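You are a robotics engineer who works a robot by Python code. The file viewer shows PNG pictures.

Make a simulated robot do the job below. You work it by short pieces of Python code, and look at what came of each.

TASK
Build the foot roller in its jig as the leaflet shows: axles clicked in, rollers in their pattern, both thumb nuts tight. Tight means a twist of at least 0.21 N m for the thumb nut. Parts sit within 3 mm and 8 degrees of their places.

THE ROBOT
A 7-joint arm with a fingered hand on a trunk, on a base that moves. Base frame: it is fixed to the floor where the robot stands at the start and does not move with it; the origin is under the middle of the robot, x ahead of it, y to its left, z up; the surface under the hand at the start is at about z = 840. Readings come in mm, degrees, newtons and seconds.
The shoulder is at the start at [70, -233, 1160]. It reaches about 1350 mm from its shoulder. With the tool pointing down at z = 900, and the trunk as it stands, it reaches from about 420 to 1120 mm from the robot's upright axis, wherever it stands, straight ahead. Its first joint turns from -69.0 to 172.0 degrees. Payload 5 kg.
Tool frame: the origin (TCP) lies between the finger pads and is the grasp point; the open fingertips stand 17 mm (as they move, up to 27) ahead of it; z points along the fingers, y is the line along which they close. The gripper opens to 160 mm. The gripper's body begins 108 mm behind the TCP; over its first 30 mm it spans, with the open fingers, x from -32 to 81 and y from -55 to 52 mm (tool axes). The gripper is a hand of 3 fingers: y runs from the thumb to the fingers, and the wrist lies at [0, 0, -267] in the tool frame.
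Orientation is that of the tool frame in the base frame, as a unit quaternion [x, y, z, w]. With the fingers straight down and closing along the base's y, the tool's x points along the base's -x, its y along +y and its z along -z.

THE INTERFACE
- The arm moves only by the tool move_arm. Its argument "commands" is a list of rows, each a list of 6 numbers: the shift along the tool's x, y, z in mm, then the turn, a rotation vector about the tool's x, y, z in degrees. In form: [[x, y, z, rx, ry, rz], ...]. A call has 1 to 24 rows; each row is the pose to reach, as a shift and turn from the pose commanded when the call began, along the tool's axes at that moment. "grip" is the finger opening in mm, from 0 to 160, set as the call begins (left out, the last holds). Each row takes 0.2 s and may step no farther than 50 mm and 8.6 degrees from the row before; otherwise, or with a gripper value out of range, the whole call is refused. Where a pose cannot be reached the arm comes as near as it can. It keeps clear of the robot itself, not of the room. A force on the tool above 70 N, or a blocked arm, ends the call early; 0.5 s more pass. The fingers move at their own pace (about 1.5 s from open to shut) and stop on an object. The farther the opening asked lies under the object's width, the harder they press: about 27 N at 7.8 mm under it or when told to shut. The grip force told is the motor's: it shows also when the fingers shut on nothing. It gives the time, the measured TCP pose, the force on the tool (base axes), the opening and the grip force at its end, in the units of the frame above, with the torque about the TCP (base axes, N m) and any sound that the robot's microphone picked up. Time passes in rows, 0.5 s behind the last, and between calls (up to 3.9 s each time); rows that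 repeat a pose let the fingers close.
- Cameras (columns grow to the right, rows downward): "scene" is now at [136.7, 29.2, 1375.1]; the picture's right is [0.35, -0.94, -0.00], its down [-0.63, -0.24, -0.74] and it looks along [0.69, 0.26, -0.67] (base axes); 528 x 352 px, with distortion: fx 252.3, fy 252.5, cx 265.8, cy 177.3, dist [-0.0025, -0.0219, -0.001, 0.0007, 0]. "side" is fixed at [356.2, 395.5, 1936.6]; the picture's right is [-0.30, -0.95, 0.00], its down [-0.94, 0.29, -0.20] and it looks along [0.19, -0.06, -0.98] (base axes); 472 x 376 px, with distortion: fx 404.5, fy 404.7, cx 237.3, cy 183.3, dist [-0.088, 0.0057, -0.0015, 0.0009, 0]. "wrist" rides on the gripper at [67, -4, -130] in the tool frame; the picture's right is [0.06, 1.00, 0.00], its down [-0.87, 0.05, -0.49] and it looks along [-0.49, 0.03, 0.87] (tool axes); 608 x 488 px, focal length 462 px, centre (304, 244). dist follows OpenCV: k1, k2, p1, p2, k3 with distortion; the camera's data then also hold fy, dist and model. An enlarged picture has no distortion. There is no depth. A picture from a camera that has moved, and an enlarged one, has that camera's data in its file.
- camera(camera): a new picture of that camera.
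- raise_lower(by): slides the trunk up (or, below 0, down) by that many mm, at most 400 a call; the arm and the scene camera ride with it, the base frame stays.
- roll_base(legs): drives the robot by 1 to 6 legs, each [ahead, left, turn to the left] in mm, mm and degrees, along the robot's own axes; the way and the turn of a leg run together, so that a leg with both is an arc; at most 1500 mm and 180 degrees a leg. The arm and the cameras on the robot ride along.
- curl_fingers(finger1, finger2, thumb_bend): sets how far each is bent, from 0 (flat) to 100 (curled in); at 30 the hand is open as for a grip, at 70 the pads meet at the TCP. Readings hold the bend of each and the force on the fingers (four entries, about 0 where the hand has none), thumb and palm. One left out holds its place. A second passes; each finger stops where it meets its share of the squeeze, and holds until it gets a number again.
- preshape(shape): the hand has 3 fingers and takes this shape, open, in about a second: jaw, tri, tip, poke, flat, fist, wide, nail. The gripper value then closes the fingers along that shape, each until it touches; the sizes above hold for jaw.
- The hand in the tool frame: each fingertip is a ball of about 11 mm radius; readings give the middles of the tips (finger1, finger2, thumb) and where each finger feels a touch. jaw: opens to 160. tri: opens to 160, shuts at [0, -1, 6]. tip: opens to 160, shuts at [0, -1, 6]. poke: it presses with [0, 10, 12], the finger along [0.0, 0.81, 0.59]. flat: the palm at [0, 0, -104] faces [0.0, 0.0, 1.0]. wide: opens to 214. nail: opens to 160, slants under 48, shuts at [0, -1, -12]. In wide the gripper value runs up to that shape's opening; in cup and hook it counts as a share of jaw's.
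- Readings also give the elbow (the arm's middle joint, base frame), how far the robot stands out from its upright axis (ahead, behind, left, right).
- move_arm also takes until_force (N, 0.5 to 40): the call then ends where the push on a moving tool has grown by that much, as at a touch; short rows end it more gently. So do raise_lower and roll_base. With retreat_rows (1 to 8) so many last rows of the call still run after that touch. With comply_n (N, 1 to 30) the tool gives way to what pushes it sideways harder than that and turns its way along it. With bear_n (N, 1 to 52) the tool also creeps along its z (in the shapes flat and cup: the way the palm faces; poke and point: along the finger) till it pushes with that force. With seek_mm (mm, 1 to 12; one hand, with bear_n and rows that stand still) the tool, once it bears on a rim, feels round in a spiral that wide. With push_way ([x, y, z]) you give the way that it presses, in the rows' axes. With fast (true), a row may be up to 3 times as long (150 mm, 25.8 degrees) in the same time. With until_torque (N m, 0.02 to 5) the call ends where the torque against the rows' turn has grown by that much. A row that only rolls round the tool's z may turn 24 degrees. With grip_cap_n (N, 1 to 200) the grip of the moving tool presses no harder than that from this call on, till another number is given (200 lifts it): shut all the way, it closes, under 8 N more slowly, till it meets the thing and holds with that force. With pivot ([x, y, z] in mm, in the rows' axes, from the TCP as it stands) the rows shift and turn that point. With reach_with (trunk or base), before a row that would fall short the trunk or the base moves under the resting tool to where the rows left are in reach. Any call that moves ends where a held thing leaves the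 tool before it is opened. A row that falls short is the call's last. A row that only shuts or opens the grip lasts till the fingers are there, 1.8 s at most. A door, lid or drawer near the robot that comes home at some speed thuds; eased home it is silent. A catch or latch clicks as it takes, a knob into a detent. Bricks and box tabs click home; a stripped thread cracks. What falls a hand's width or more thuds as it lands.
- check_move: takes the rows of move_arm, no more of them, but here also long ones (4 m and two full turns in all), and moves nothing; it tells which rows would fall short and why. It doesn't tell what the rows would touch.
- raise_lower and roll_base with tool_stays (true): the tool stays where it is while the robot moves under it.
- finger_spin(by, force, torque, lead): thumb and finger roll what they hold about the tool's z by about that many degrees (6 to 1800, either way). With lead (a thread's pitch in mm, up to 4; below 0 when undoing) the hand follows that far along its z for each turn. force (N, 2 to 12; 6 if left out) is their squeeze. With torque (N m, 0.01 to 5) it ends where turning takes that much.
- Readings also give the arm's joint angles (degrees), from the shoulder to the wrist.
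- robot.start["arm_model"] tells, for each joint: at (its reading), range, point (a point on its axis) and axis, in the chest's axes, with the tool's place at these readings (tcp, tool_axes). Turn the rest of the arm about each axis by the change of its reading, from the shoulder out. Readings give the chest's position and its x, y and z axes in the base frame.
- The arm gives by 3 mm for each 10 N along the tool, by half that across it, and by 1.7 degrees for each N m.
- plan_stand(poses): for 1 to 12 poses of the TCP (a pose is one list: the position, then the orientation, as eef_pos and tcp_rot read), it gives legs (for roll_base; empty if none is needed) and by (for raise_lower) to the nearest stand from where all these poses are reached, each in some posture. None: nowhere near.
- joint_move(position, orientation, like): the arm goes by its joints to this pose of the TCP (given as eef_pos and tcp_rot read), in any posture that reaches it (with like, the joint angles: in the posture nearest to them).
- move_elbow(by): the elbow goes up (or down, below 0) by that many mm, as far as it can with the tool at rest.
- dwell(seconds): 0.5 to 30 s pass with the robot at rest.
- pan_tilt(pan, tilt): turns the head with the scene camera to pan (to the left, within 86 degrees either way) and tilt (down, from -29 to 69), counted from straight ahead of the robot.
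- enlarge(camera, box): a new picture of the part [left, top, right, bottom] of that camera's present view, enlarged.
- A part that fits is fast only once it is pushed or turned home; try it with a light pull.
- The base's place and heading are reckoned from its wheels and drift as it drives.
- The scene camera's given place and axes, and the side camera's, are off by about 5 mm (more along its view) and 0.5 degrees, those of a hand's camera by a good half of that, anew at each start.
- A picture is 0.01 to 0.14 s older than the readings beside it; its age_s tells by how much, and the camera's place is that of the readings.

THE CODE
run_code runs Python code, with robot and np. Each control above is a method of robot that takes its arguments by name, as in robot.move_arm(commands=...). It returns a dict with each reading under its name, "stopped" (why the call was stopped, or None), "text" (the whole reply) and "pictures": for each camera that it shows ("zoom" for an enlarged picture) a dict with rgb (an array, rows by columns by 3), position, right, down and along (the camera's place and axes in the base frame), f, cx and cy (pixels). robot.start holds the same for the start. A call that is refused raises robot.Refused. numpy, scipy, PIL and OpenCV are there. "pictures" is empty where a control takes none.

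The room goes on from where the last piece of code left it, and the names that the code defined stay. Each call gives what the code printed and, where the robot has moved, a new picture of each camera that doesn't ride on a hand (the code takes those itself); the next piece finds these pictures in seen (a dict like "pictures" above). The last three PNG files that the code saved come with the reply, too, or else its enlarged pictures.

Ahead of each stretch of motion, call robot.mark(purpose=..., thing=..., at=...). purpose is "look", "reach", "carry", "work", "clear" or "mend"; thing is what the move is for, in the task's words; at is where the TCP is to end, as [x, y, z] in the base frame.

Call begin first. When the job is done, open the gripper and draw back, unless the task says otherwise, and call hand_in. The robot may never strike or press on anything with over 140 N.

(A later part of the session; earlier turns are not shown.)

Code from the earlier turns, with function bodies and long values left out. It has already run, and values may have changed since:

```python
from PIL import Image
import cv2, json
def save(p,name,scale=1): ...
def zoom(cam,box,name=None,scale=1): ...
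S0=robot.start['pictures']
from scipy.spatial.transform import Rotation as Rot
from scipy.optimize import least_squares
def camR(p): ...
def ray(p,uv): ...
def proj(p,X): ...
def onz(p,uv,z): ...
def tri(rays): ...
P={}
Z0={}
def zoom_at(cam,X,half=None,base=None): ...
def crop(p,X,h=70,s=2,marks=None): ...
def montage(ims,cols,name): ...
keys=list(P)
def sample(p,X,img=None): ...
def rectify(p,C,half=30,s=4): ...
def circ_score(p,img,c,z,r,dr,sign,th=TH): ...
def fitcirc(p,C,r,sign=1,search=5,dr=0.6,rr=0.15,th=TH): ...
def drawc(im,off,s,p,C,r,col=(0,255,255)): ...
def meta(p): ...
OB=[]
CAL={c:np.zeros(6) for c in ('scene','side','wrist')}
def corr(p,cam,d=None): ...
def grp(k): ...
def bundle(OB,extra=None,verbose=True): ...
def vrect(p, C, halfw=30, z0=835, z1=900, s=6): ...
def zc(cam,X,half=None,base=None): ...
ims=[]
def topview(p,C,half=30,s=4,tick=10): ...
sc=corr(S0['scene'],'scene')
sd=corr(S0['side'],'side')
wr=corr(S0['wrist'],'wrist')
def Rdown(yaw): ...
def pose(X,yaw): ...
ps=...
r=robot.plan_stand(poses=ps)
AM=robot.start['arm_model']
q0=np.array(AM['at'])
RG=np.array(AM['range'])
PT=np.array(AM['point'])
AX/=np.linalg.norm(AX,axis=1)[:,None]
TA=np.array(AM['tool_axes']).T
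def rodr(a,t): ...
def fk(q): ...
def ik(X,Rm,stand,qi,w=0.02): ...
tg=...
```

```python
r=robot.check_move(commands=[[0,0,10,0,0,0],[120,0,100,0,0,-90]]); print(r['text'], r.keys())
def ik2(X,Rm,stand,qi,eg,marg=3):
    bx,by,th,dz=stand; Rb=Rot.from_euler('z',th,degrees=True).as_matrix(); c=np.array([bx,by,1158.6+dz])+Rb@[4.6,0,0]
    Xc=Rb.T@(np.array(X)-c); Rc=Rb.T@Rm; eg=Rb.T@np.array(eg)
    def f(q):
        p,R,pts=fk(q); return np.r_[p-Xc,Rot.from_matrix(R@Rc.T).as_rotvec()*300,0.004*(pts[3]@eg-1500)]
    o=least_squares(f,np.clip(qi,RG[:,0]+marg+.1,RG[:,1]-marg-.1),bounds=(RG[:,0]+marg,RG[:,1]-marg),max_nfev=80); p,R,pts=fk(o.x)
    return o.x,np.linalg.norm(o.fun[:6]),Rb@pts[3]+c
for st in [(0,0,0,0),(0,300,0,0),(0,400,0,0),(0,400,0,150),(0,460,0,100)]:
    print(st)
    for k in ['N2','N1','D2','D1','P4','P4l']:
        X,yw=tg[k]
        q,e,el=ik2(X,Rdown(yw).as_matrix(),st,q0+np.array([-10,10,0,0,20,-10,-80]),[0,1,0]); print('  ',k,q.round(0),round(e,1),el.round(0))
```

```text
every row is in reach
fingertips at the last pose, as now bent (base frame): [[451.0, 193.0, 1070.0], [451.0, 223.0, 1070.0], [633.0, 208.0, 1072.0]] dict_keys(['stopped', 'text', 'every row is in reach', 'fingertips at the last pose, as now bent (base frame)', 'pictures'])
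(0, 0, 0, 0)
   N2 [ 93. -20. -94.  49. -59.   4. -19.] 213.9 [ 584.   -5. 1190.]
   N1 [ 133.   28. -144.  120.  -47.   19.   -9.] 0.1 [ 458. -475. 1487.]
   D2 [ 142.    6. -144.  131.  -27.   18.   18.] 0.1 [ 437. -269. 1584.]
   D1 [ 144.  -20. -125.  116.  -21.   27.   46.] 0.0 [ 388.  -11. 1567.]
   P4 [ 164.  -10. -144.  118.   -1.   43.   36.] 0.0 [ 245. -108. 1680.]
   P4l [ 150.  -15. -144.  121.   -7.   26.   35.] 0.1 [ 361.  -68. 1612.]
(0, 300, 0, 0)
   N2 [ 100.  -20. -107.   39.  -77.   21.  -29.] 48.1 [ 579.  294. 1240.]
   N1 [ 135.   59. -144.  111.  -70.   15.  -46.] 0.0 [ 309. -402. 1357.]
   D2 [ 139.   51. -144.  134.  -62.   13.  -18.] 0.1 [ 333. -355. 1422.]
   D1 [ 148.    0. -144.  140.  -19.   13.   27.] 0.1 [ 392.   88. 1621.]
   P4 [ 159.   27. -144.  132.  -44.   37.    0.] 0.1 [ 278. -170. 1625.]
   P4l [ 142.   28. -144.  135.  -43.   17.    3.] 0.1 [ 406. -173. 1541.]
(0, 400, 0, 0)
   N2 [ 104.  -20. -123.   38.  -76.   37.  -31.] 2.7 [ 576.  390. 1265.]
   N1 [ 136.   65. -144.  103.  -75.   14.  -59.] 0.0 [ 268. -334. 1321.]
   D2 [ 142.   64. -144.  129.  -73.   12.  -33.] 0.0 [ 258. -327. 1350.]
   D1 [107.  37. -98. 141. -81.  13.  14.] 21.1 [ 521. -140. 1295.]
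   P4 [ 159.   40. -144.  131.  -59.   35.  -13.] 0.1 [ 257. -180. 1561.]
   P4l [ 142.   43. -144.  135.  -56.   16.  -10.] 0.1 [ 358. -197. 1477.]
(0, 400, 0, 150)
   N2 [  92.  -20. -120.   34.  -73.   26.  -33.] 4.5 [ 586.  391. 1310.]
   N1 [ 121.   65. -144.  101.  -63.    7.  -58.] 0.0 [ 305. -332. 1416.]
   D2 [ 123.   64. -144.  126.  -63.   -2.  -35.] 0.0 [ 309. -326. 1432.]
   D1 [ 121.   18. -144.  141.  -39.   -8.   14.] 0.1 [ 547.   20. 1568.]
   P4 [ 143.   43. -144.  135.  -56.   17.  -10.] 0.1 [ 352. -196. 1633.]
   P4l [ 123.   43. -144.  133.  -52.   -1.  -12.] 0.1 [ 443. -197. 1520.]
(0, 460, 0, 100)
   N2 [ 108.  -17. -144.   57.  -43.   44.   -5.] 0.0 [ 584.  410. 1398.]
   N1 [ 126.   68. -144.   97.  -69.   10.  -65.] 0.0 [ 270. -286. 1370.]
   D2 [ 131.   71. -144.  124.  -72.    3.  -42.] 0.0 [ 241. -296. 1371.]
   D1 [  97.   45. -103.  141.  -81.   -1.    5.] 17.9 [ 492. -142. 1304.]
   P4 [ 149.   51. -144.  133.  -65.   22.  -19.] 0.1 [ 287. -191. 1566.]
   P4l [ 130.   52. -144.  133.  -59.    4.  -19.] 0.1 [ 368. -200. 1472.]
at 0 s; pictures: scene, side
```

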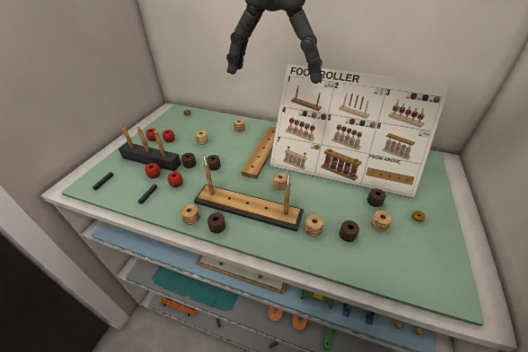

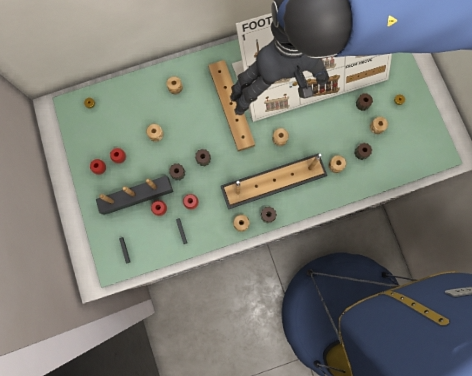

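```python
import time
t0=time.time()
tg.update({'D3':([684,-88,878],90),'L3':([606,-102,878],90),'L1':([458,351,878],90),'P0l':([541,335,900],90)})
qi=q0+np.array([-10,10,-20,0,20,-10,-80])
def evalstand(st,names):
    out=[]
    for k in names:
        X,yw=tg[k]
        q,e,el=ik(X,Rdown(yw).as_matrix(),st,qi,w=0.005)
        s='%s e%.0f y%.0f m%.0f J4=%.0f'%(k,e,el[1],min((q-RG[:,0]).min(),(RG[:,1]-q).min()),q[3])
        if k in('N1','L3'):
            q,e,el=ik2(X,Rdown(yw).as_matrix(),st,q,[0,1,0]); s+=' best%.0f'%el[1]
        out.append(s)
    print(st,' | '.join(out))
for st in [(0,480,0,100),(0,480,-10,100),(0,480,-20,100),(-60,480,-10,100),(-60,480,0,100),(40,480,-25,100),(40,480,-35,100),(-100,480,-30,100),(0,400,-20,100)]:
    evalstand(st,['N2','R4','L5','D1','P4','L3','N1'])
print(time.time()-t0)
```

```text
(0, 480, 0, 100) N2 e0 y379 m13 J4=52 | R4 e0 y303 m21 J4=89 | L5 e0 y130 m18 J4=78 | D1 e2 y-18 m0 J4=144 | P4 e0 y-215 m7 J4=132 | L3 e0 y-288 m5 J4=110 best-279 | N1 e0 y-280 m7 J4=94 best-269
(0, 480, -10, 100) N2 e10 y401 m0 J4=35 | R4 e0 y309 m10 J4=82 | L5 e0 y159 m19 J4=70 | D1 e0 y-109 m5 J4=139 | P4 e0 y-190 m13 J4=127 | L3 e0 y-274 m12 J4=106 best-247 | N1 e0 y-266 m12 J4=90 best-240
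(0, 480, -20, 100) N2 e62 y305 m0 J4=46 | R4 e0 y306 m0 J4=72 | L5 e0 y194 m11 J4=59 | D1 e0 y-99 m10 J4=134 | P4 e0 y-163 m17 J4=122 | L3 e0 y-253 m15 J4=101 best-207 | N1 e0 y-243 m15 J4=84 best-204
(-60, 480, -10, 100) N2 e40 y397 m0 J4=36 | R4 e0 y331 m7 J4=71 | L5 e0 y213 m17 J4=54 | D1 e0 y-104 m12 J4=132 | P4 e0 y-166 m14 J4=119 | L3 e0 y-250 m13 J4=98 best-216 | N1 e0 y-237 m13 J4=81 best-207
(-60, 480, 0, 100) N2 e0 y455 m4 J4=32 | R4 e0 y318 m19 J4=80 | L5 e0 y174 m17 J4=66 | D1 e0 y-115 m7 J4=137 | P4 e0 y-191 m9 J4=124 | L3 e0 y-267 m8 J4=103 best-251 | N1 e0 y-255 m9 J4=86 best-238
(40, 480, -25, 100) N2 e74 y258 m0 J4=56 | R4 e18 y258 m0 J4=77 | L5 e0 y176 m8 J4=64 | D1 e0 y-98 m8 J4=136 | P4 e0 y-164 m19 J4=125 | L3 e0 y-257 m16 J4=104 best-204 | N1 e0 y-248 m16 J4=87 best-205
(40, 480, -35, 100) N2 e138 y171 m0 J4=67 | R4 e81 y171 m0 J4=85 | L5 e13 y170 m0 J4=52 | D1 e0 y-87 m13 J4=131 | P4 e0 y-133 m22 J4=119 | L3 e0 y-227 m18 J4=97 best-156 | N1 e0 y-216 m17 J4=80 best-163
(-100, 480, -30, 100) N2 e170 y214 m0 J4=52 | R4 e91 y213 m0 J4=67 | L5 e65 y213 m0 J4=37 | D1 e0 y-62 m23 J4=115 | P4 e0 y-87 m21 J4=102 | L3 e0 y-170 m18 J4=79 best-111 | N1 e0 y-138 m16 J4=57 best-106
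(0, 400, -20, 100) N2 e100 y225 m0 J4=51 | R4 e43 y225 m0 J4=70 | L5 e0 y182 m4 J4=54 | D1 e0 y-98 m12 J4=132 | P4 e0 y-198 m20 J4=124 | L3 e0 y-312 m17 J4=107 best-252 | N1 e0 y-310 m16 J4=92 best-262
7.062688589096069
at 0 s; pictures: none, as the robot has not moved
```

```python
for st in [(-55,480,0,0),(-55,480,0,60),(-55,480,0,120),(-55,480,0,180)]:
    evalstand(st,['N2','A3','D1','P0','P4','L3','N1'])
for z in (150,250,350): print(z,onz(sd,np.array([706,775])/2.5,z),onz(sd,np.array([860,632])/2.5,z))
save(zoom('side',[130,230,472,376]),'a.png',2)
save(zoom('scene',[200,0,340,95]),'b.png',2)
```

```text
(-55, 480, 0, 0) N2 e0 y446 m5 J4=38 | A3 e0 y268 m23 J4=98 | D1 e0 y-118 m5 J4=139 | P0 e0 y-43 m16 J4=124 | P4 e0 y-171 m7 J4=122 | L3 e0 y-261 m4 J4=104 best-251 | N1 e0 y-249 m5 J4=88 best-239
(-55, 480, 0, 60) N2 e0 y445 m5 J4=36 | A3 e0 y269 m23 J4=99 | D1 e0 y-117 m5 J4=139 | P0 e0 y-47 m17 J4=126 | P4 e0 y-186 m8 J4=124 | L3 e0 y-267 m6 J4=104 best-254 | N1 e0 y-255 m7 J4=87 best-241
(-55, 480, 0, 120) N2 e0 y450 m5 J4=33 | A3 e0 y271 m23 J4=100 | D1 e0 y-115 m7 J4=137 | P0 e0 y-49 m17 J4=127 | P4 e0 y-197 m9 J4=125 | L3 e0 y-269 m9 J4=103 best-253 | N1 e0 y-258 m10 J4=86 best-240
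(-55, 480, 0, 180) N2 e0 y461 m3 J4=29 | A3 e0 y275 m23 J4=100 | D1 e0 y-115 m10 J4=134 | P0 e0 y-49 m16 J4=128 | P4 e0 y-204 m10 J4=126 | L3 e0 y-269 m12 J4=101 best-249 | N1 e0 y-257 m13 J4=84 best-236
150 [115.61 266.26 150.  ] [265.64 -69.46 150.  ]
250 [129.07 273.32 250.  ] [270.74 -43.67 250.  ]
350 [142.54 280.38 350.  ] [275.84 -17.88 350.  ]
at 0 s; pictures: a.png, b.png
```

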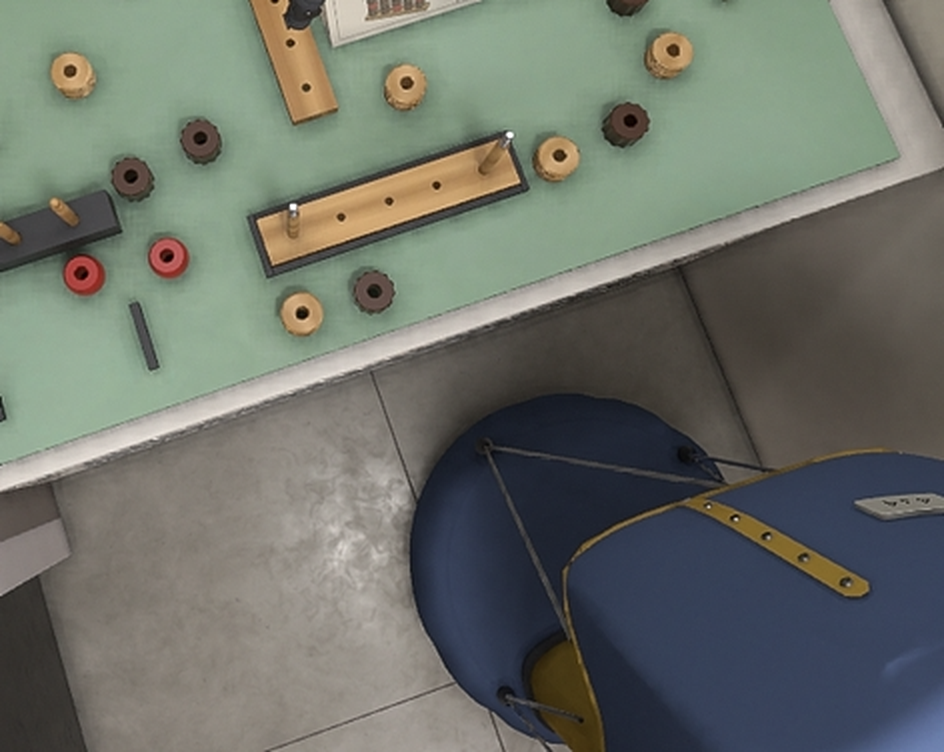

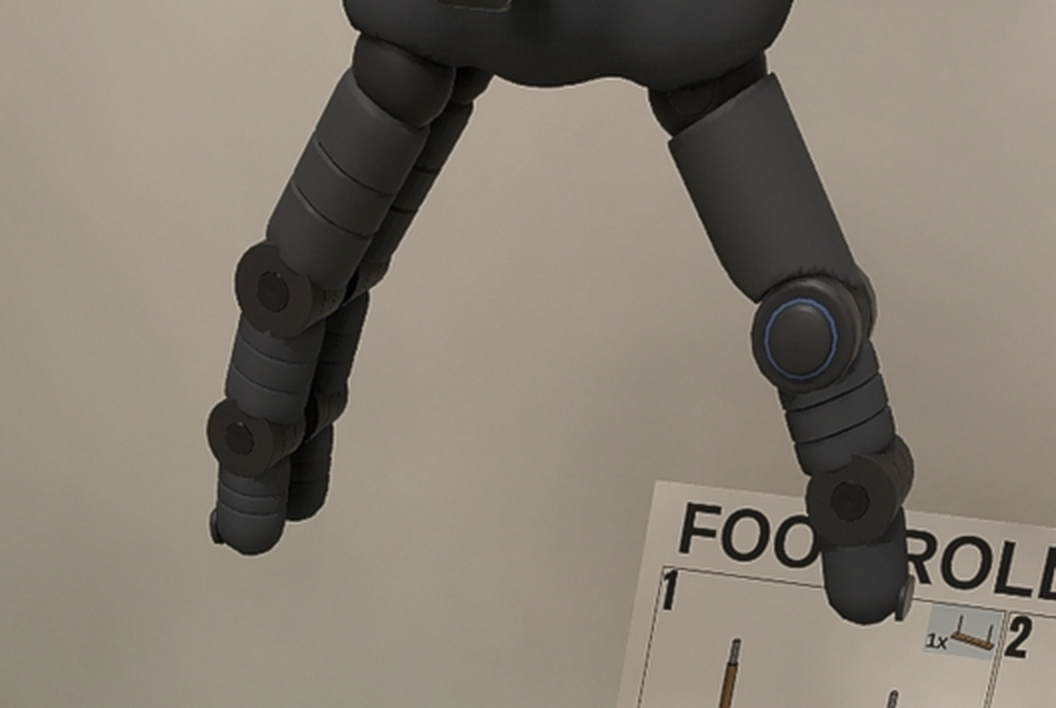

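```python
LAST=robot.start
def show(r,keys=('eef_pos','ft_force','finger_gap','grasp_force','joint angles','elbow')):
    global LAST; LAST=r
    e=Rot.from_quat(r['tcp_rot'])*Rot.from_quat([0,1,0,0]).inv()
    print('t=%.1f'%r['t'],'stop:',r['stopped'],'| rpy',e.as_euler('xyz',degrees=True).round(2),'|',' '.join('%s=%s'%(k,r[k]) for k in keys if k in r))
    known=set(robot.start.keys())
    ex={k:v for k,v in r.items() if k not in known}
    if ex: print('   ',ex)
    return r
robot.mark(purpose='reach',thing='axle',at=[615,544,1175])
r=show(robot.roll_base(legs=[[-40,335,0]]))
if not r['stopped']:
    r=show(robot.roll_base(legs=[[-15,145,0]],tool_stays=True))
print(r['text'])
r=show(robot.pan_tilt(pan=-15,tilt=42))
```

```text
t=2.6 stop: None | rpy [ 0.11  0.11 -0.34] | eef_pos=[627.6, 533.6, 1175.9] ft_force=[0.1, -0.1, 0.9] finger_gap=159.7 grasp_force=0.0 joint angles=[131.2, 0.4, -99.8, 86.5, -83.7, 41.6, 84.8] elbow=[458.5, 126.5, 1526.9]
t=6.2 stop: None | rpy [ 0.11  0.11 -0.34] | eef_pos=[627.0, 529.9, 1175.0] ft_force=[0.0, 0.0, 0.4] finger_gap=159.7 grasp_force=0.0 joint angles=[132.3, 13.9, -102.5, 96.9, -83.9, 40.3, 80.6] elbow=[431.5, 138.3, 1527.4]
t: 6.2
eef_pos: [627.0, 529.9, 1175.0]
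tcp_rot: [0.003, 1.0, 0.001, -0.001]
ft_force: [0.0, 0.0, 0.4]
wrist_torque: [0.02, 0.01, -0.02]
finger_gap: 159.7
grasp_force: 0.0
shape: jaw
bend: [30.0, 30.0, 30.0]
finger forces: [0.0, 0.0, 0.0, 0.0, 0.0, 0.0]
fingertips: [[16.1, 88.9, 6.0], [-15.0, 90.2, 6.2], [-0.5, -92.0, 5.2]]
joint angles: [132.3, 13.9, -102.5, 96.9, -83.9, 40.3, 80.6]
elbow: [431.5, 138.3, 1527.4]
trunk travel left (down, up): [-550.0, 390.0]
robot x, y, heading: [-55.2, 473.2, -0.4]
stands out: [736.0, 280.0, 280.0, 414.0]
chest position: [-45.5, 469.9, 1160.1]
chest axes: [[1.0, -0.0071, -0.0042], [0.0071, 1.0, 0.0023], [0.0042, -0.0023, 1.0]]
head pan, tilt: [20.7, 41.9]
t=7.7 stop: None | rpy [ 0.11  0.11 -0.34] | eef_pos=[627.2, 530.4, 1174.8] ft_force=[1.1, -1.1, -0.6] finger_gap=159.7 grasp_force=0.0 joint angles=[132.3, 13.9, -102.5, 96.9, -83.9, 40.3, 80.6] elbow=[431.5, 138.3, 1527.4]
at 8 s; pictures: scene, side
```

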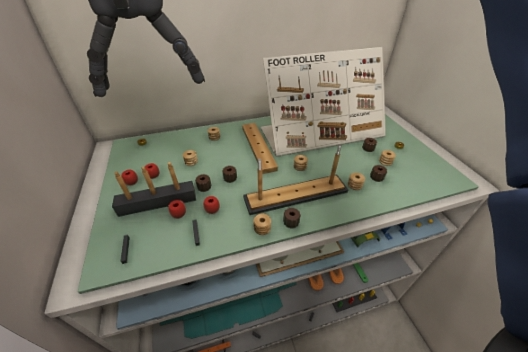

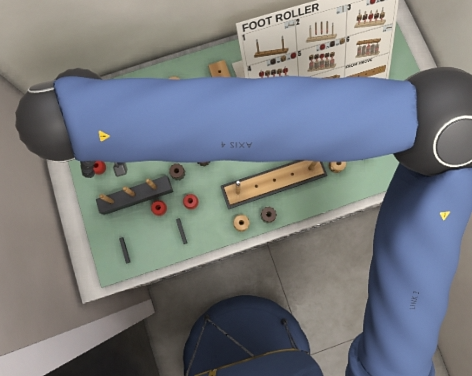

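```python
OB=[o+(0,) for o in OB] if len(OB[0])==5 else OB
TT=np.zeros(3)  # planar map from the present frame to the start frame
CEN=np.array([600,250.])
def to0(X,T=None):
    T=TT if T is None else T; a=np.radians(T[2]); c,s=np.cos(a),np.sin(a); d=np.array(X[:2])-CEN
    return np.array([CEN[0]+c*d[0]-s*d[1]+T[0],CEN[1]+s*d[0]+c*d[1]+T[1],X[2]])
def corr(p,cam,d=None):
    d=CAL[cam] if d is None else d
    R=camR(p); R2=Rot.from_rotvec(np.radians(d[3:])).as_matrix()@R
    pos=np.array(p['position'])+R.T@d[:3]
    if cam=='side':
        Rz=Rot.from_euler('z',-TT[2],degrees=True).as_matrix(); c=np.r_[CEN,0]
        pos=c+Rz@(pos-c-np.r_[TT[:2],0]); R2=R2@Rz.T
    q=dict(p); q['position']=pos; q['right'],q['down'],q['along']=R2; return q
def bundle(OB,extra=None,verbose=1):
    global TT
    ks=sorted({o[0] for o in OB}); gs=sorted({grp(k) for k in ks}); cams=list(CAL)
    # one small pose error for each robot camera view
    views=sorted({(o[1],)+tuple(np.round(o[2]['position'],1)) for o in OB if o[1]!='side'}); vi={v:i for i,v in enumerate(views)}
    nk,ng,nv=len(ks),len(gs),len(views)
    x0=np.r_[np.concatenate([CAL[c] for c in cams]),TT,np.concatenate([P[k][:2] for k in ks]),[np.mean([P[k][2] for k in ks if grp(k)==g]) for g in gs],np.zeros(6*nv)]
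    ki=np.array([ks.index(o[0]) for o in OB]); gi=np.array([gs.index(grp(k)) for k in ks]); ci=np.array([cams.index(o[1]) for o in OB])
    wi=np.array([vi.get((o[1],)+tuple(np.round(o[2]['position'],1)),nv) for o in OB]); ep0=np.array([o[5]==0 or o[1]=='side' for o in OB]); wt=np.array([o[4] for o in OB])
    O=np.array([o[2]['position'] for o in OB],float); RR=np.array([camR(o[2]) for o in OB]); DC=np.array([camR(o[2])@ray(o[2],o[3])[1] for o in OB]); DC=DC[:,:2]/DC[:,2:]
    def unp(x):
        pts=np.c_[x[21:21+2*nk].reshape(-1,2),x[21+2*nk:21+2*nk+ng][gi]]
        return x[:18].reshape(3,6),x[18:21],pts,np.vstack([x[21+2*nk+ng:].reshape(-1,6),np.zeros(6)])
    def res(x,det=False):
        cal,T,pts,vw=unp(x); X=pts[ki].copy(); a=np.radians(T[2]); c,s=np.cos(a),np.sin(a); d=X[ep0,:2]-CEN
        X[ep0,0]=CEN[0]+c*d[:,0]-s*d[:,1]+T[0]; X[ep0,1]=CEN[1]+s*d[:,0]+c*d[:,1]+T[1]
        dd=cal[ci]+vw[wi]; v=np.einsum('nij,nj->ni',RR,X-O)-dd[:,:3]; v=Rot.from_rotvec(np.radians(dd[:,3:])).apply(v)
        e=(v[:,:2]/v[:,2:]-DC)*v[:,2:]
        if det: return e
        out=[(e*wt[:,None]/0.2).ravel(),(cal/(np.array([4,4,8,.5,.5,.5])*np.array([1,1,.55])[:,None])).ravel(),T/[8,8,.7],(vw[:-1]/np.array([.35,.35,.35,.05,.05,.05])).ravel()]
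        if extra: out.append(np.array(extra(dict(zip(ks,pts)))))
        return np.concatenate(out)
    o=least_squares(res,x0,loss='soft_l1',f_scale=2.); cal,T,pts,vw=unp(o.x)
    sdv=np.sqrt(np.diag(np.linalg.inv(o.jac.T@o.jac)))
    for i,c in enumerate(cams): CAL[c]=cal[i].copy()
    TT=T.copy(); P.update(dict(zip(ks,pts))); E=np.linalg.norm(res(o.x,True),axis=1)
    if verbose:
        for i,c in enumerate(cams): print(c,cal[i],'sd',sdv[6*i:6*i+6],'rms',np.sqrt(np.mean(E[ci==i]**2)).round(2))
        print('T',T,sdv[18:21],'z sd',dict(zip(gs,sdv[21+2*nk:21+2*nk+ng].round(1).tolist())))
        print('big',[(ob[0],ob[1],round(float(e),1)) for ob,e in zip(OB,E) if e>.6])
    if verbose>1:
        for i,k in enumerate(ks): print(k,pts[i],sdv[21+2*i:23+2*i])
        for v,w_ in zip(views,vw): print(v[0],np.array(v[1:]),w_)
    return E
rad={'L':(6.5,1),'D':(6.5,1),'R':(6.5,1),'N':(4,1),'H':(4.2,1),'T':(4.45,1),'P':(3,0),'A':(3,0)}
def observe(cam,names,search=4,name='a.png',minscore=0.9):
    base=robot.camera(camera=cam)['pictures'][cam]; bc=corr(base,cam); H,W=base['rgb'].shape[:2]; out=[];ims=[]
    for k in names:
        if (P[k]-bc['position'])@bc['along']<50: continue
        u,v=proj(bc,P[k])
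        if not(15<u<W-15 and 15<v<H-15): continue
        hw=max(W/12,0 if cam!='wrist' else 28*462/np.linalg.norm(P[k]-bc['position'])); hh=hw*H/W
        p=zoom(cam,[max(0,u-hw),max(0,v-hh),min(W,u+hw),min(H,v+hh)]); pc=corr(p,cam); r0,sg=rad[k[0]]
        C,r_,s=fitcirc(pc,P[k],r0,sg,search=search)
        h=int(np.linalg.norm(proj(pc,C+[14,0,0])-proj(pc,C)).clip(0,200)); h=max(h,int(np.linalg.norm(proj(pc,C+[0,14,0])-proj(pc,C))))
        im,off=crop(pc,C,h=h,s=2); im=im.copy(); drawc(im,off,2,pc,C,r_); im=cv2.resize(im,(140,140),interpolation=cv2.INTER_AREA)
        cv2.putText(im,'%s %.1f %.2f'%(k,r_,s),(3,12),0,.4,(0,0,255),1); cv2.putText(im,'%.1f %.1f'%tuple((C-P[k])[:2]),(3,135),0,.4,(0,0,255),1); ims.append(im)
        if s>minscore: out.append((k,cam,meta(p),proj(pc,C),1,1))
    if ims and name: montage(ims,8,name)
    return out,base
holes=[k for k in keys if k[0] in 'LDRNHT']
o1,b1=observe('scene',holes,search=12,name='a.png')
o2,b2=observe('wrist',holes,search=12,name='b.png'); save(b2,'c.png',1.5)
```

```text
at 8 s; pictures: a.png, b.png, c.png
```

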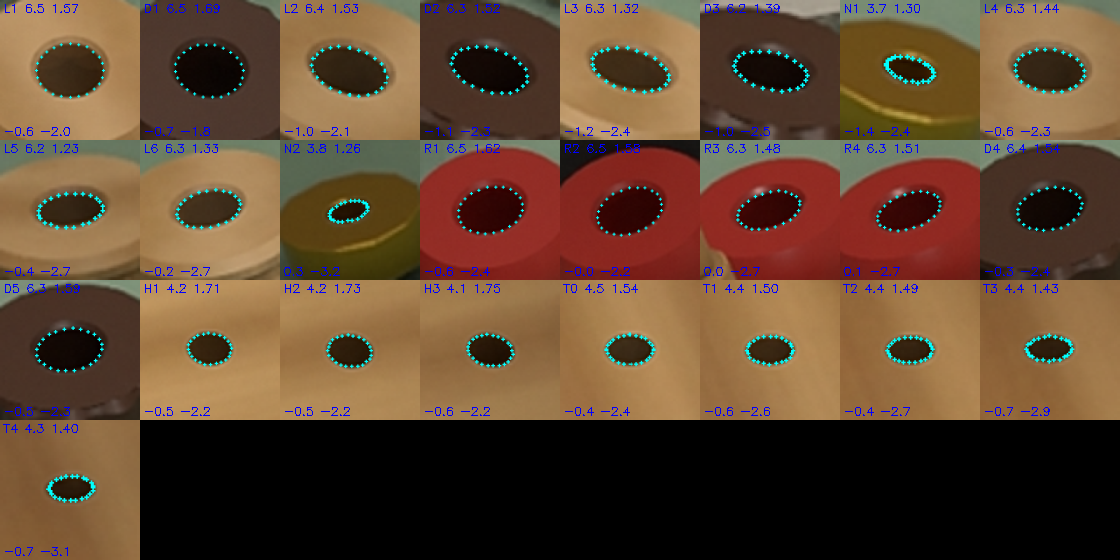

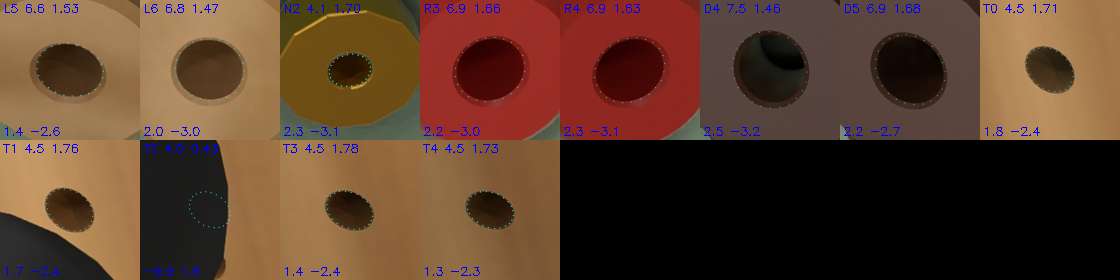

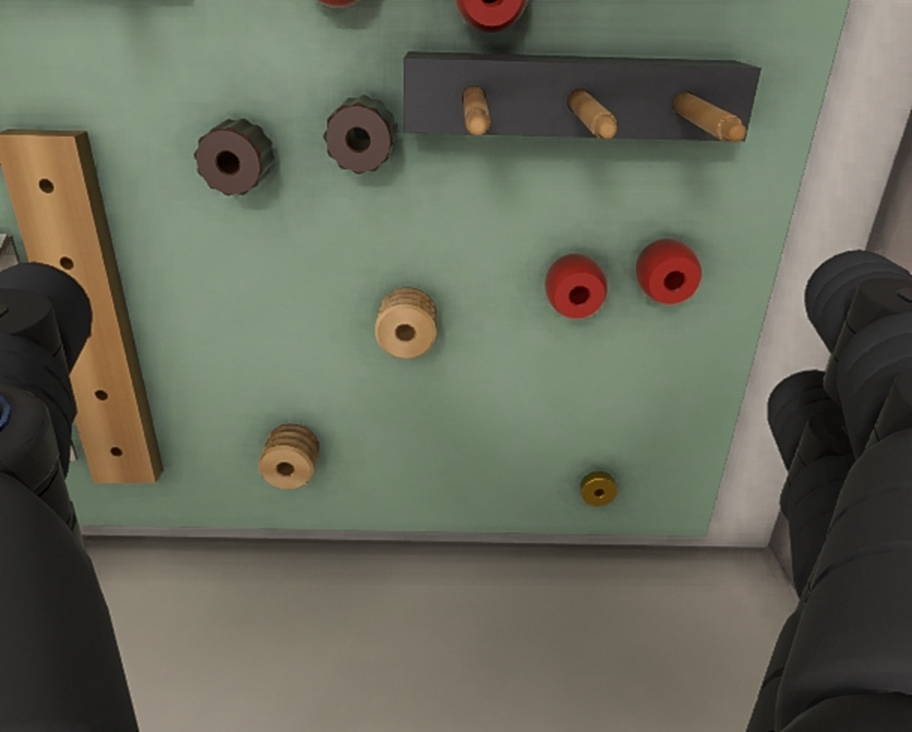

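```python
OB+=o1+o2
E=bundle(OB)
from scipy.spatial.transform import Slerp
def cur(): return np.array(LAST['eef_pos'],float),Rot.from_quat(LAST['tcp_rot'])
def curve(pts,rad_=40):
    pts=[np.array(p,float) for p in pts]; out=[pts[0]]
    for i in range(1,len(pts)-1):
        a,b,c=pts[i-1],pts[i],pts[i+1]; rr=rad_[i-1] if np.ndim(rad_) else rad_
        la,lc=np.linalg.norm(a-b),np.linalg.norm(c-b)
        ra=min(rr,la*(1 if i==1 else .5)); rc=min(rr,lc*(1 if i==len(pts)-2 else .5))
        p0=b+(a-b)*ra/max(la,1e-6); p2=b+(c-b)*rc/max(lc,1e-6)
        for t in np.linspace(0,1,12): out.append((1-t)**2*p0+2*t*(1-t)*b+t*t*p2)
    out.append(pts[-1]); out=np.array(out); s=np.r_[0,np.cumsum(np.linalg.norm(np.diff(out,axis=0),axis=1))]
    return out,s
def plan(way,R1=None,v=46,rad_=40,rot=(0,1),nmin=1,vend=14,vstart=20):
    p0,R0=cur(); R1=R0 if R1 is None else R1
    C,s=curve([p0]+list(way),rad_); L=s[-1]; rv=(R0.inv()*R1).as_rotvec(); ang=np.degrees(np.linalg.norm(rv))
    for n in range(nmin,49):
        i=np.arange(n); w=np.minimum.reduce([np.full(n,float(v)),vstart+14.*i,vend+12.*(n-1-i)])
        if w.sum()<L: continue
        f=np.cumsum(w)/w.sum(); g=np.clip((f-rot[0])/(rot[1]-rot[0]),0,1)
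        if np.max(np.diff(np.r_[0,g]))*ang<=8.4: break
    W=np.c_[[np.interp(f*L,s,C[:,j]) for j in range(3)]].T
    return W,[R0*Rot.from_rotvec(rv*x) for x in g]
def torows(W,Rs,p0=None,R0=None):
    if p0 is None: p0,R0=cur()
    return [[round(float(x),3) for x in np.r_[R0.inv().apply(w-p0),np.degrees((R0.inv()*R).as_rotvec())]] for w,R in zip(W,Rs)]
def go(way,R1=None,v=46,rad_=40,rot=(0,1),nmin=1,vend=14,vstart=20,hold=0,**kw):
    W,Rs=plan(way,R1,v,rad_,rot,nmin,vend,vstart)
    W=list(W)+[W[-1]]*hold; Rs=Rs+[Rs[-1]]*hold
    while len(W):
        n=len(W) if len(W)<=24 else (len(W)+1)//2
        r=show(robot.move_arm(commands=torows(W[:n],Rs[:n]),**kw)); W=W[n:];Rs=Rs[n:]
        if r['stopped']: break
    return r
YJ=np.degrees(np.arctan2(P['P4'][0]-P['P0'][0],P['P0'][1]-P['P4'][1]))+90; print(YJ,P['A1'])
robot.mark(purpose='reach',thing='axle',at=[P['A1'][0],P['A1'][1],1020])
r=go([[P['A1'][0],P['A1'][1],1020]],Rdown(YJ),grip=50)
print(r['fingertips'],r['bend'])
o3,b3=observe('wrist',holes,search=6,name='b.png'); save(b3,'c.png',1.5)
```

```text
scene [ 0.31 -0.09 13.19  0.42 -0.19  0.02] sd [1.49 2.64 2.68 0.05 0.16 0.15] rms 0.12
side [ 1.16 -2.54 -2.28 -0.08  0.07  0.02] sd [2.34 2.   4.56 0.08 0.08 0.21] rms 0.11
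wrist [ 5.21 -1.15 -3.61 -0.01  0.14 -0.24] sd [1.76 1.83 3.45 0.09 0.12 0.19] rms 0.11
T [-1.03  1.37  0.09] [1.36 2.23 0.06] z sd {'A': 4.6, 'H': 5.2, 'P': 4.5, 'T': 5.2, 'nut': 5.2, 'rol': 5.1}
big []
91.33917192736608 [616.47 542.97 978.05]
t=11.3 stop: None | rpy [-0.41 -0.24 91.14] | eef_pos=[614.9, 544.0, 1022.3] ft_force=[0.5, -0.1, -0.8] finger_gap=51.0 grasp_force=0.1 joint angles=[132.2, 11.2, -116.9, 107.7, -60.4, 33.7, 4.0] elbow=[439.5, 161.1, 1524.1]
    {"joints allow a turn about the tool's z of": [170.0, -190.0]}
[[14.5, 34.5, 6.1], [-14.8, 35.2, 5.8], [-0.5, -36.2, 4.4]] [58.0, 58.0, 57.0]
at 11 s; pictures: scene, side, b.png, c.png
```

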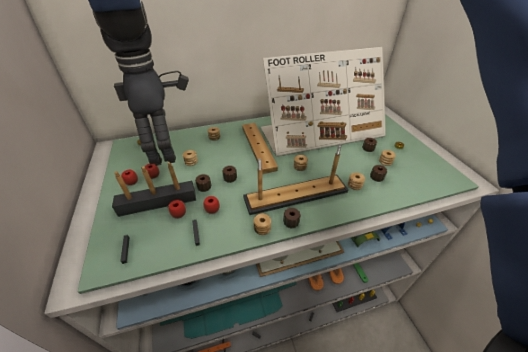

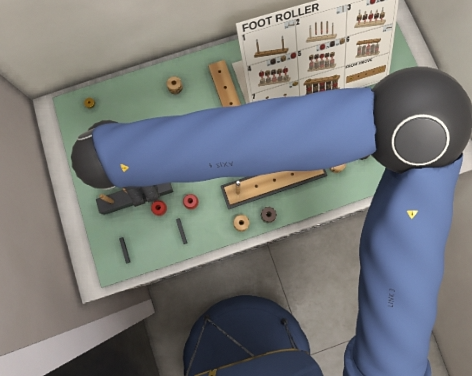

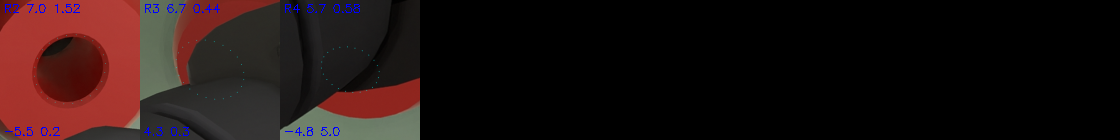

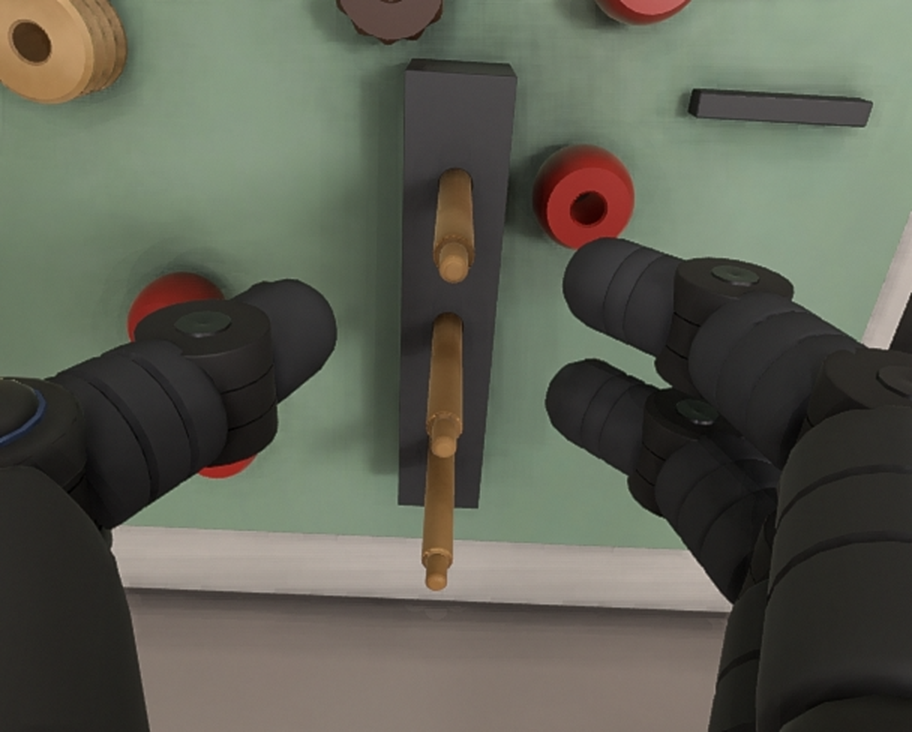

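```python
def zw(X,mm=25,cam='wrist'):
    base=robot.camera(camera=cam)['pictures'][cam]; bc=corr(base,cam); H,W=base['rgb'].shape[:2]
    u,v=proj(bc,X); hw=max(W/12,mm*bc['f']/np.linalg.norm(X-bc['position'])); hh=hw*H/W
    return zoom(cam,[max(0,u-hw),max(0,v-hh),min(W,u+hw),min(H,v+hh)])
def grid(im,step=50):
    im=im.astype(np.uint8).copy()
    for x in range(0,im.shape[1],step): cv2.line(im,(x,0),(x,6),(0,0,255),1); cv2.putText(im,str(x),(x+2,16),0,.35,(0,0,255),1)
    for y in range(0,im.shape[0],step): cv2.line(im,(0,y),(6,y),(0,0,255),1); cv2.putText(im,str(y),(8,y+4),0,.35,(0,0,255),1)
    return im
ZA={}; ims=[]
for k in ['A1','A2','A3']:
    p=zw(P[k],15); ZA[k]=p; pc=corr(p,'wrist'); im=grid(p['rgb']); drawc(im,(0,0),1,pc,P[k],2.5); drawc(im,(0,0),1,pc,P[k]-[0,0,12],6,(255,0,0)); ims.append(im)
p=zw(P['L6'],25); ZA['L6']=p; im=grid(p['rgb']); drawc(im,(0,0),1,corr(p,'wrist'),P['L6'],6.5); ims.append(im)
montage(ims,2,'a.png')
save(zoom('scene',[90,60,220,200]),'b.png',2)
```

```text
at 11 s; pictures: a.png, b.png
```

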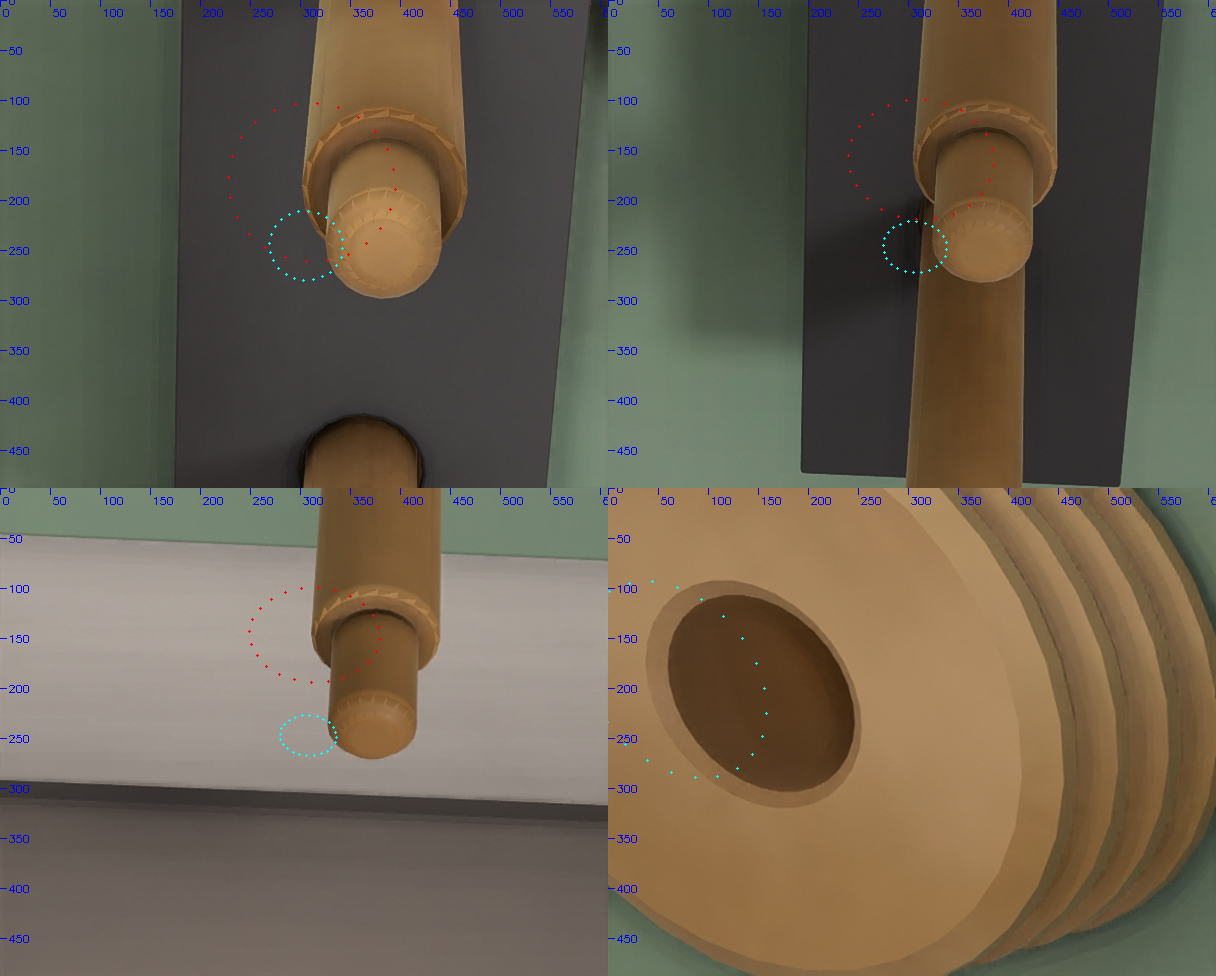

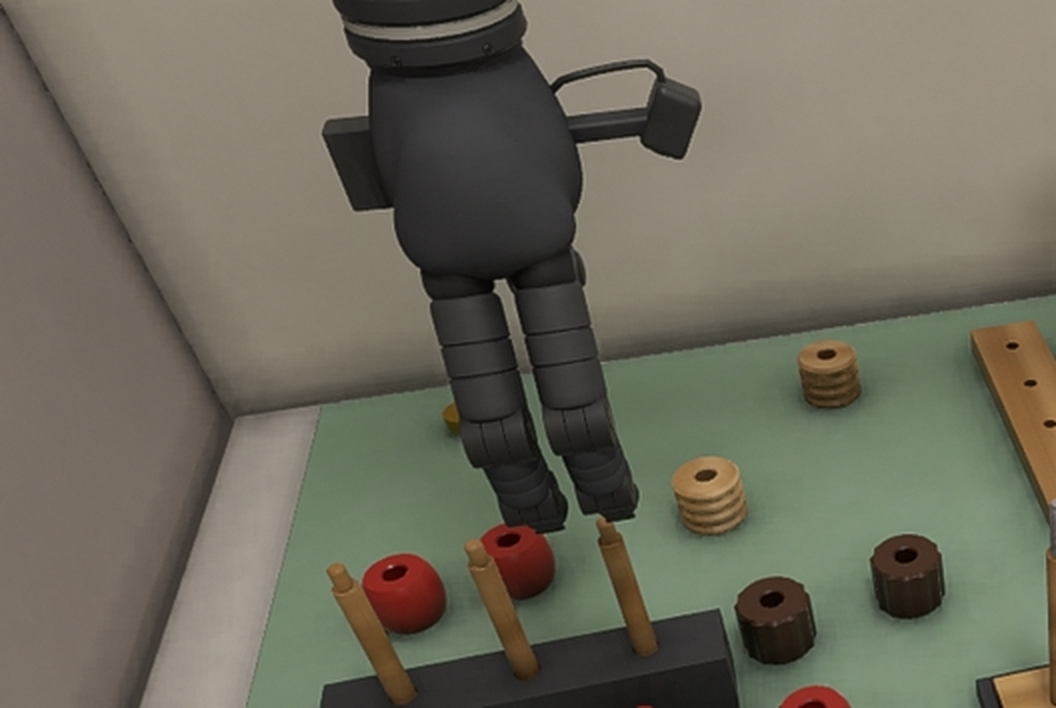

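```python
OB+=o3+[('A1','wrist',meta(ZA['A1']),np.array([382,253.]),1,1),('A2','wrist',meta(ZA['A2']),np.array([374,251.]),1,1),('A3','wrist',meta(ZA['A3']),np.array([373,251.]),1,1),('L6','wrist',meta(ZA['L6']),np.array([154,206.]),.7,1)]
E=bundle(OB,verbose=2)
print(np.linalg.norm(P['P0']-P['P4'])/4,np.linalg.norm(P['A1']-P['A3'])/2)
# check against the fingertips
p=corr(b3,'wrist'); im=b3['rgb'].astype(np.uint8).copy(); p0,R0=cur()
for t in LAST['fingertips']:
    X=p0+R0.apply(t); uv=proj(p,X); d=np.linalg.norm(X-p['position']); cv2.circle(im,tuple(int(round(x)) for x in uv),int(round(11*p['f']/((X-p['position'])@p['along']))),(0,255,0),1)
Image.fromarray(im).resize((1216,976),Image.BICUBIC).save('a.png')
```

```text
scene [ 1.25  0.24 10.92  0.43 -0.29 -0.07] sd [1.44 2.36 2.5  0.05 0.13 0.11] rms 0.12
side [ 3.34 -2.99 -2.54 -0.03  0.02 -0.11] sd [1.46 1.55 3.71 0.08 0.07 0.16] rms 0.13
wrist [ 3.3  -2.28 -6.18 -0.07  0.26 -0.35] sd [0.55 1.52 2.69 0.08 0.1  0.15] rms 0.12
T [0.44 0.24 0.1 ] [0.73 0.84 0.05] z sd {'A': 3.1, 'H': 3.3, 'P': 3.1, 'T': 3.3, 'nut': 3.3, 'rol': 3.2}
big []
A1 [613.86 540.86 979.83] [0.51 0.48]
A2 [612.49 600.45 979.83] [0.59 0.59]
A3 [611.19 660.42 979.83] [0.71 0.76]
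D1 [455.84 274.91 885.55] [0.86 0.82]
D2 [543.69 -30.49 885.55] [1.55 1.63]
D3 [678.75 -86.48 885.55] [1.7  1.86]
D4 [641.32 473.79 885.55] [0.48 0.47]
D5 [658.38 395.45 885.55] [0.54 0.58]
H1 [539.58 281.61 870.52] [0.75 0.76]
H2 [540.68 229.72 870.52] [0.87 0.89]
H3 [541.85 177.89 870.52] [1.   1.03]
L1 [456.79 350.11 885.55] [0.71 0.67]
L2 [530.97  51.38 885.55] [1.34 1.39]
L3 [ 601.06 -100.68  885.55] [1.73 1.86]
L4 [650.94 175.05 885.55] [0.99 1.07]
L5 [888.55 413.12 885.55] [1.05 1.06]
L6 [768.01 503.44 885.55] [0.73 0.7 ]
N1 [ 657.87 -192.7   866.17] [1.99 2.17]
N2 [916.44 662.57 866.17] [1.33 1.17]
P0 [ 538.81  333.53 1003.66] [0.66 0.66]
P4 [ 543.14  125.81 1003.66] [1.15 1.19]
R1 [552.03 461.67 885.55] [0.46 0.44]
R2 [560.53 548.   885.55] [0.49 0.46]
R3 [734.94 618.53 885.55] [0.78 0.72]
R4 [721.5  679.65 885.55] [0.86 0.81]
T0 [682.15 273.83 870.44] [0.78 0.85]
T1 [734.03 274.93 870.44] [0.85 0.93]
T2 [785.94 276.11 870.44] [0.94 1.02]
T3 [837.84 277.24 870.44] [1.05 1.13]
T4 [889.71 278.29 870.44] [1.17 1.24]
scene [  88.1  446.9 1375. ] [ 0.14 -0.23  0.07  0.01 -0.    0.  ]
scene [ 136.7   29.2 1375.1] [-0.13  0.23 -0.05 -0.   -0.   -0.01]
wrist [ 561.1  524.4 1306.2] [ 0.21 -0.29 -0.02 -0.01 -0.01 -0.03]
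wrist [ 595.2  202.3 1306.2] [-0.04  0.11  0.23  0.01 -0.01  0.03]
wrist [ 620.1  475.9 1151. ] [-0.1   0.11 -0.25 -0.    0.03 -0.01]
51.939531945115625 59.796349850268925
at 11 s; pictures: a.png
```

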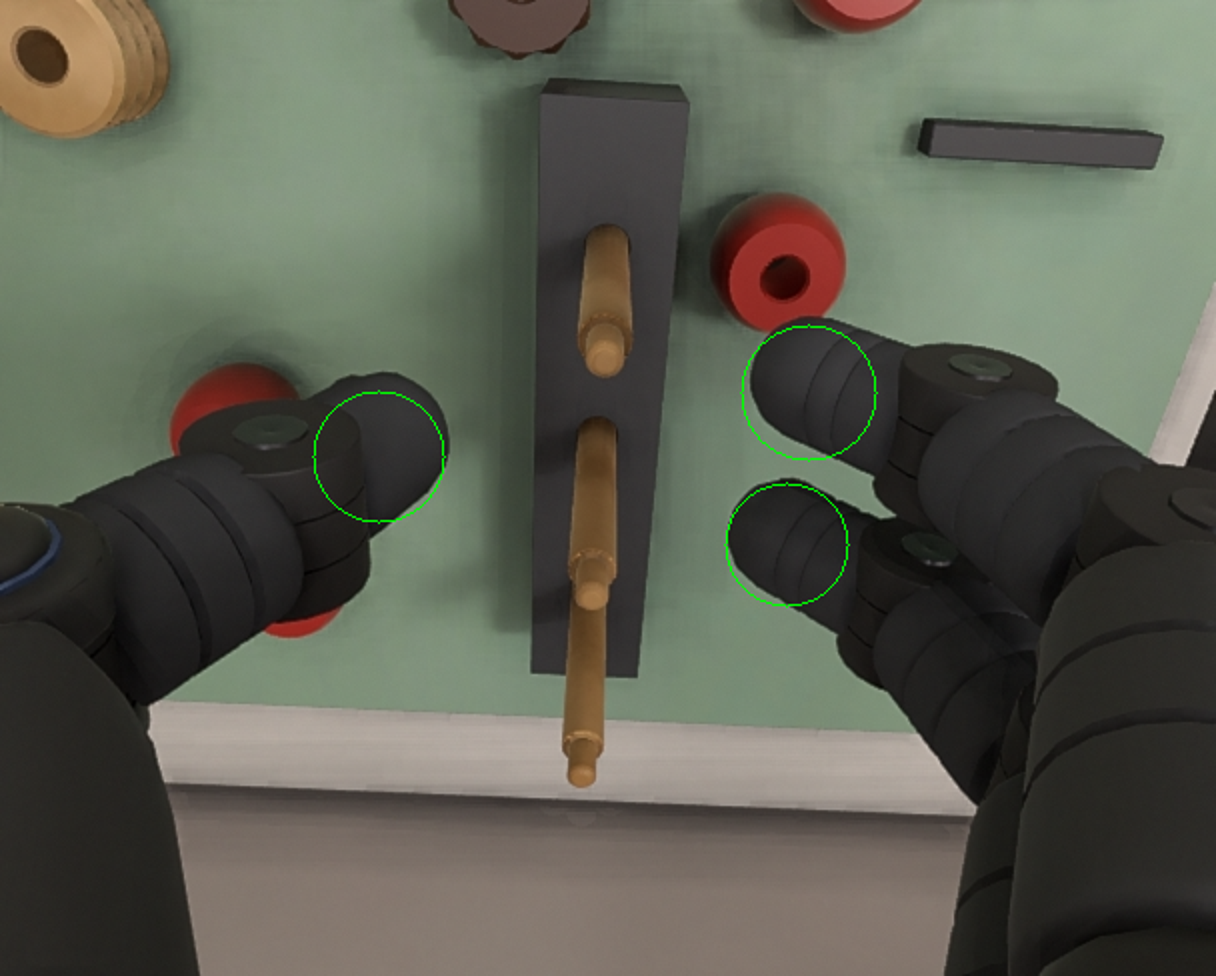

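```python
robot.mark(purpose='reach',thing='axle',at=[P['A1'][0],P['A1'][1],950])
r=show(robot.preshape(shape='tri')); print(r['fingertips'])
r=go([[P['A1'][0],P['A1'][1]+0,1000]],Rdown(YJ),grip=34,hold=3,v=8)
print(r['fingertips'],r['bend'])
save(robot.camera(camera='wrist')['pictures']['wrist'],'c.png',1.5)
```

```text
t=12.2 stop: None | rpy [-0.25 -0.24 91.14] | eef_pos=[614.9, 544.1, 1022.3] ft_force=[0.0, -0.3, -0.6] finger_gap=160.3 grasp_force=0.1 joint angles=[132.2, 11.2, -116.9, 107.7, -60.4, 33.7, 4.0] elbow=[439.5, 161.1, 1524.1]
[[14.9, 89.7, 7.3], [-15.0, 89.8, 6.9], [-0.4, -90.3, 5.7]]
t=13.9 stop: None | rpy [ 0.08  0.24 91.78] | eef_pos=[614.8, 540.3, 1000.2] ft_force=[0.2, 0.3, 0.5] finger_gap=66.8 grasp_force=0.1 joint angles=[131.2, 11.0, -117.9, 108.4, -59.5, 32.3, 4.0] elbow=[450.9, 162.3, 1515.3]
    {'mean force': [0.21, -0.34, -0.34], "joints allow a turn about the tool's z of": [170.0, -190.0]}
[[15.2, 38.6, 5.7], [-15.3, 38.4, 6.0], [0.6, -51.7, 5.3]] [56.0, 56.0, 50.0]
at 14 s; pictures: scene, side, c.png
```

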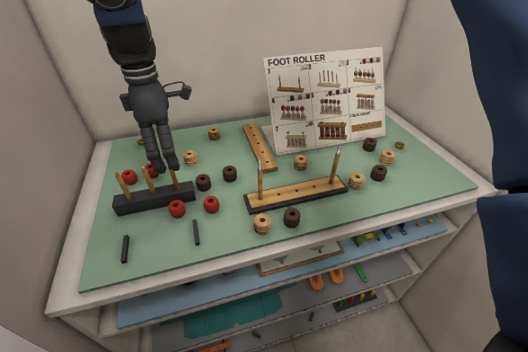

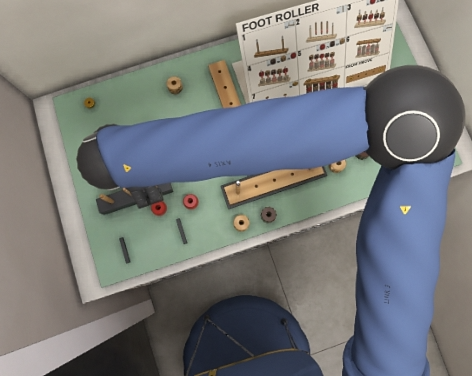

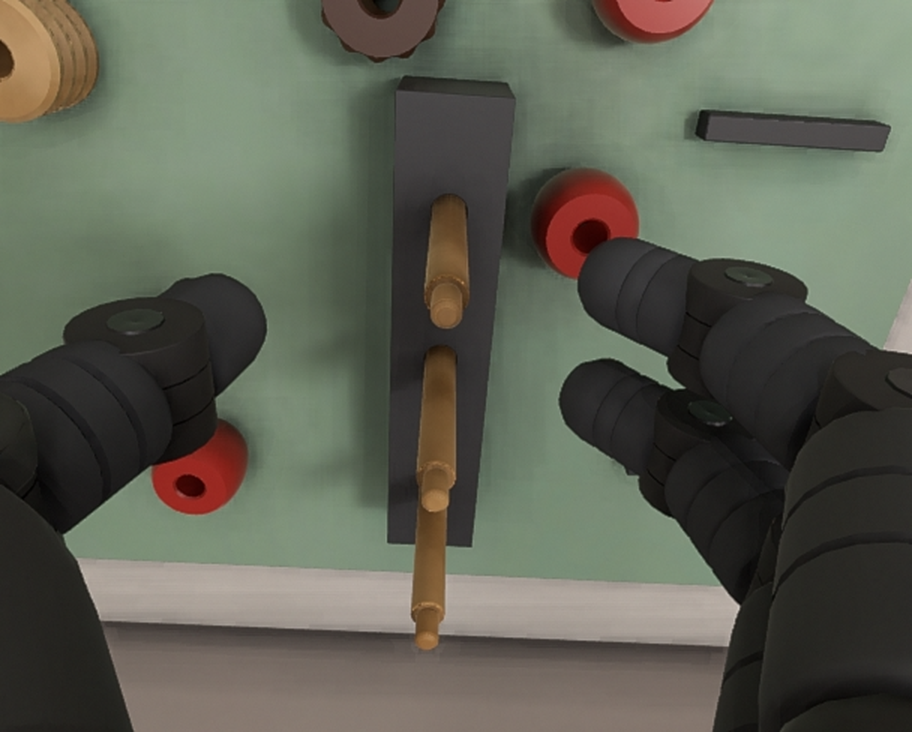

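```python
r=robot.camera(camera='wrist'); print(r['text'],r.keys()); save(r['pictures']['wrist'],'c.png',1.5)
o4,b4=observe('wrist',holes,search=3,name='b.png')
r=robot.check_move(commands=[[0,0,40,0,0,0]]); print(r['text'])
```

```text
taken dict_keys(['stopped', 'text', 'taken', 'pictures'])
every row is in reach
fingertips at the last pose, as now bent (base frame): [[586.0, 524.0, 954.0], [585.0, 554.0, 954.0], [648.0, 541.0, 954.0]]
at 14 s; pictures: scene, side, c.png, b.png
```

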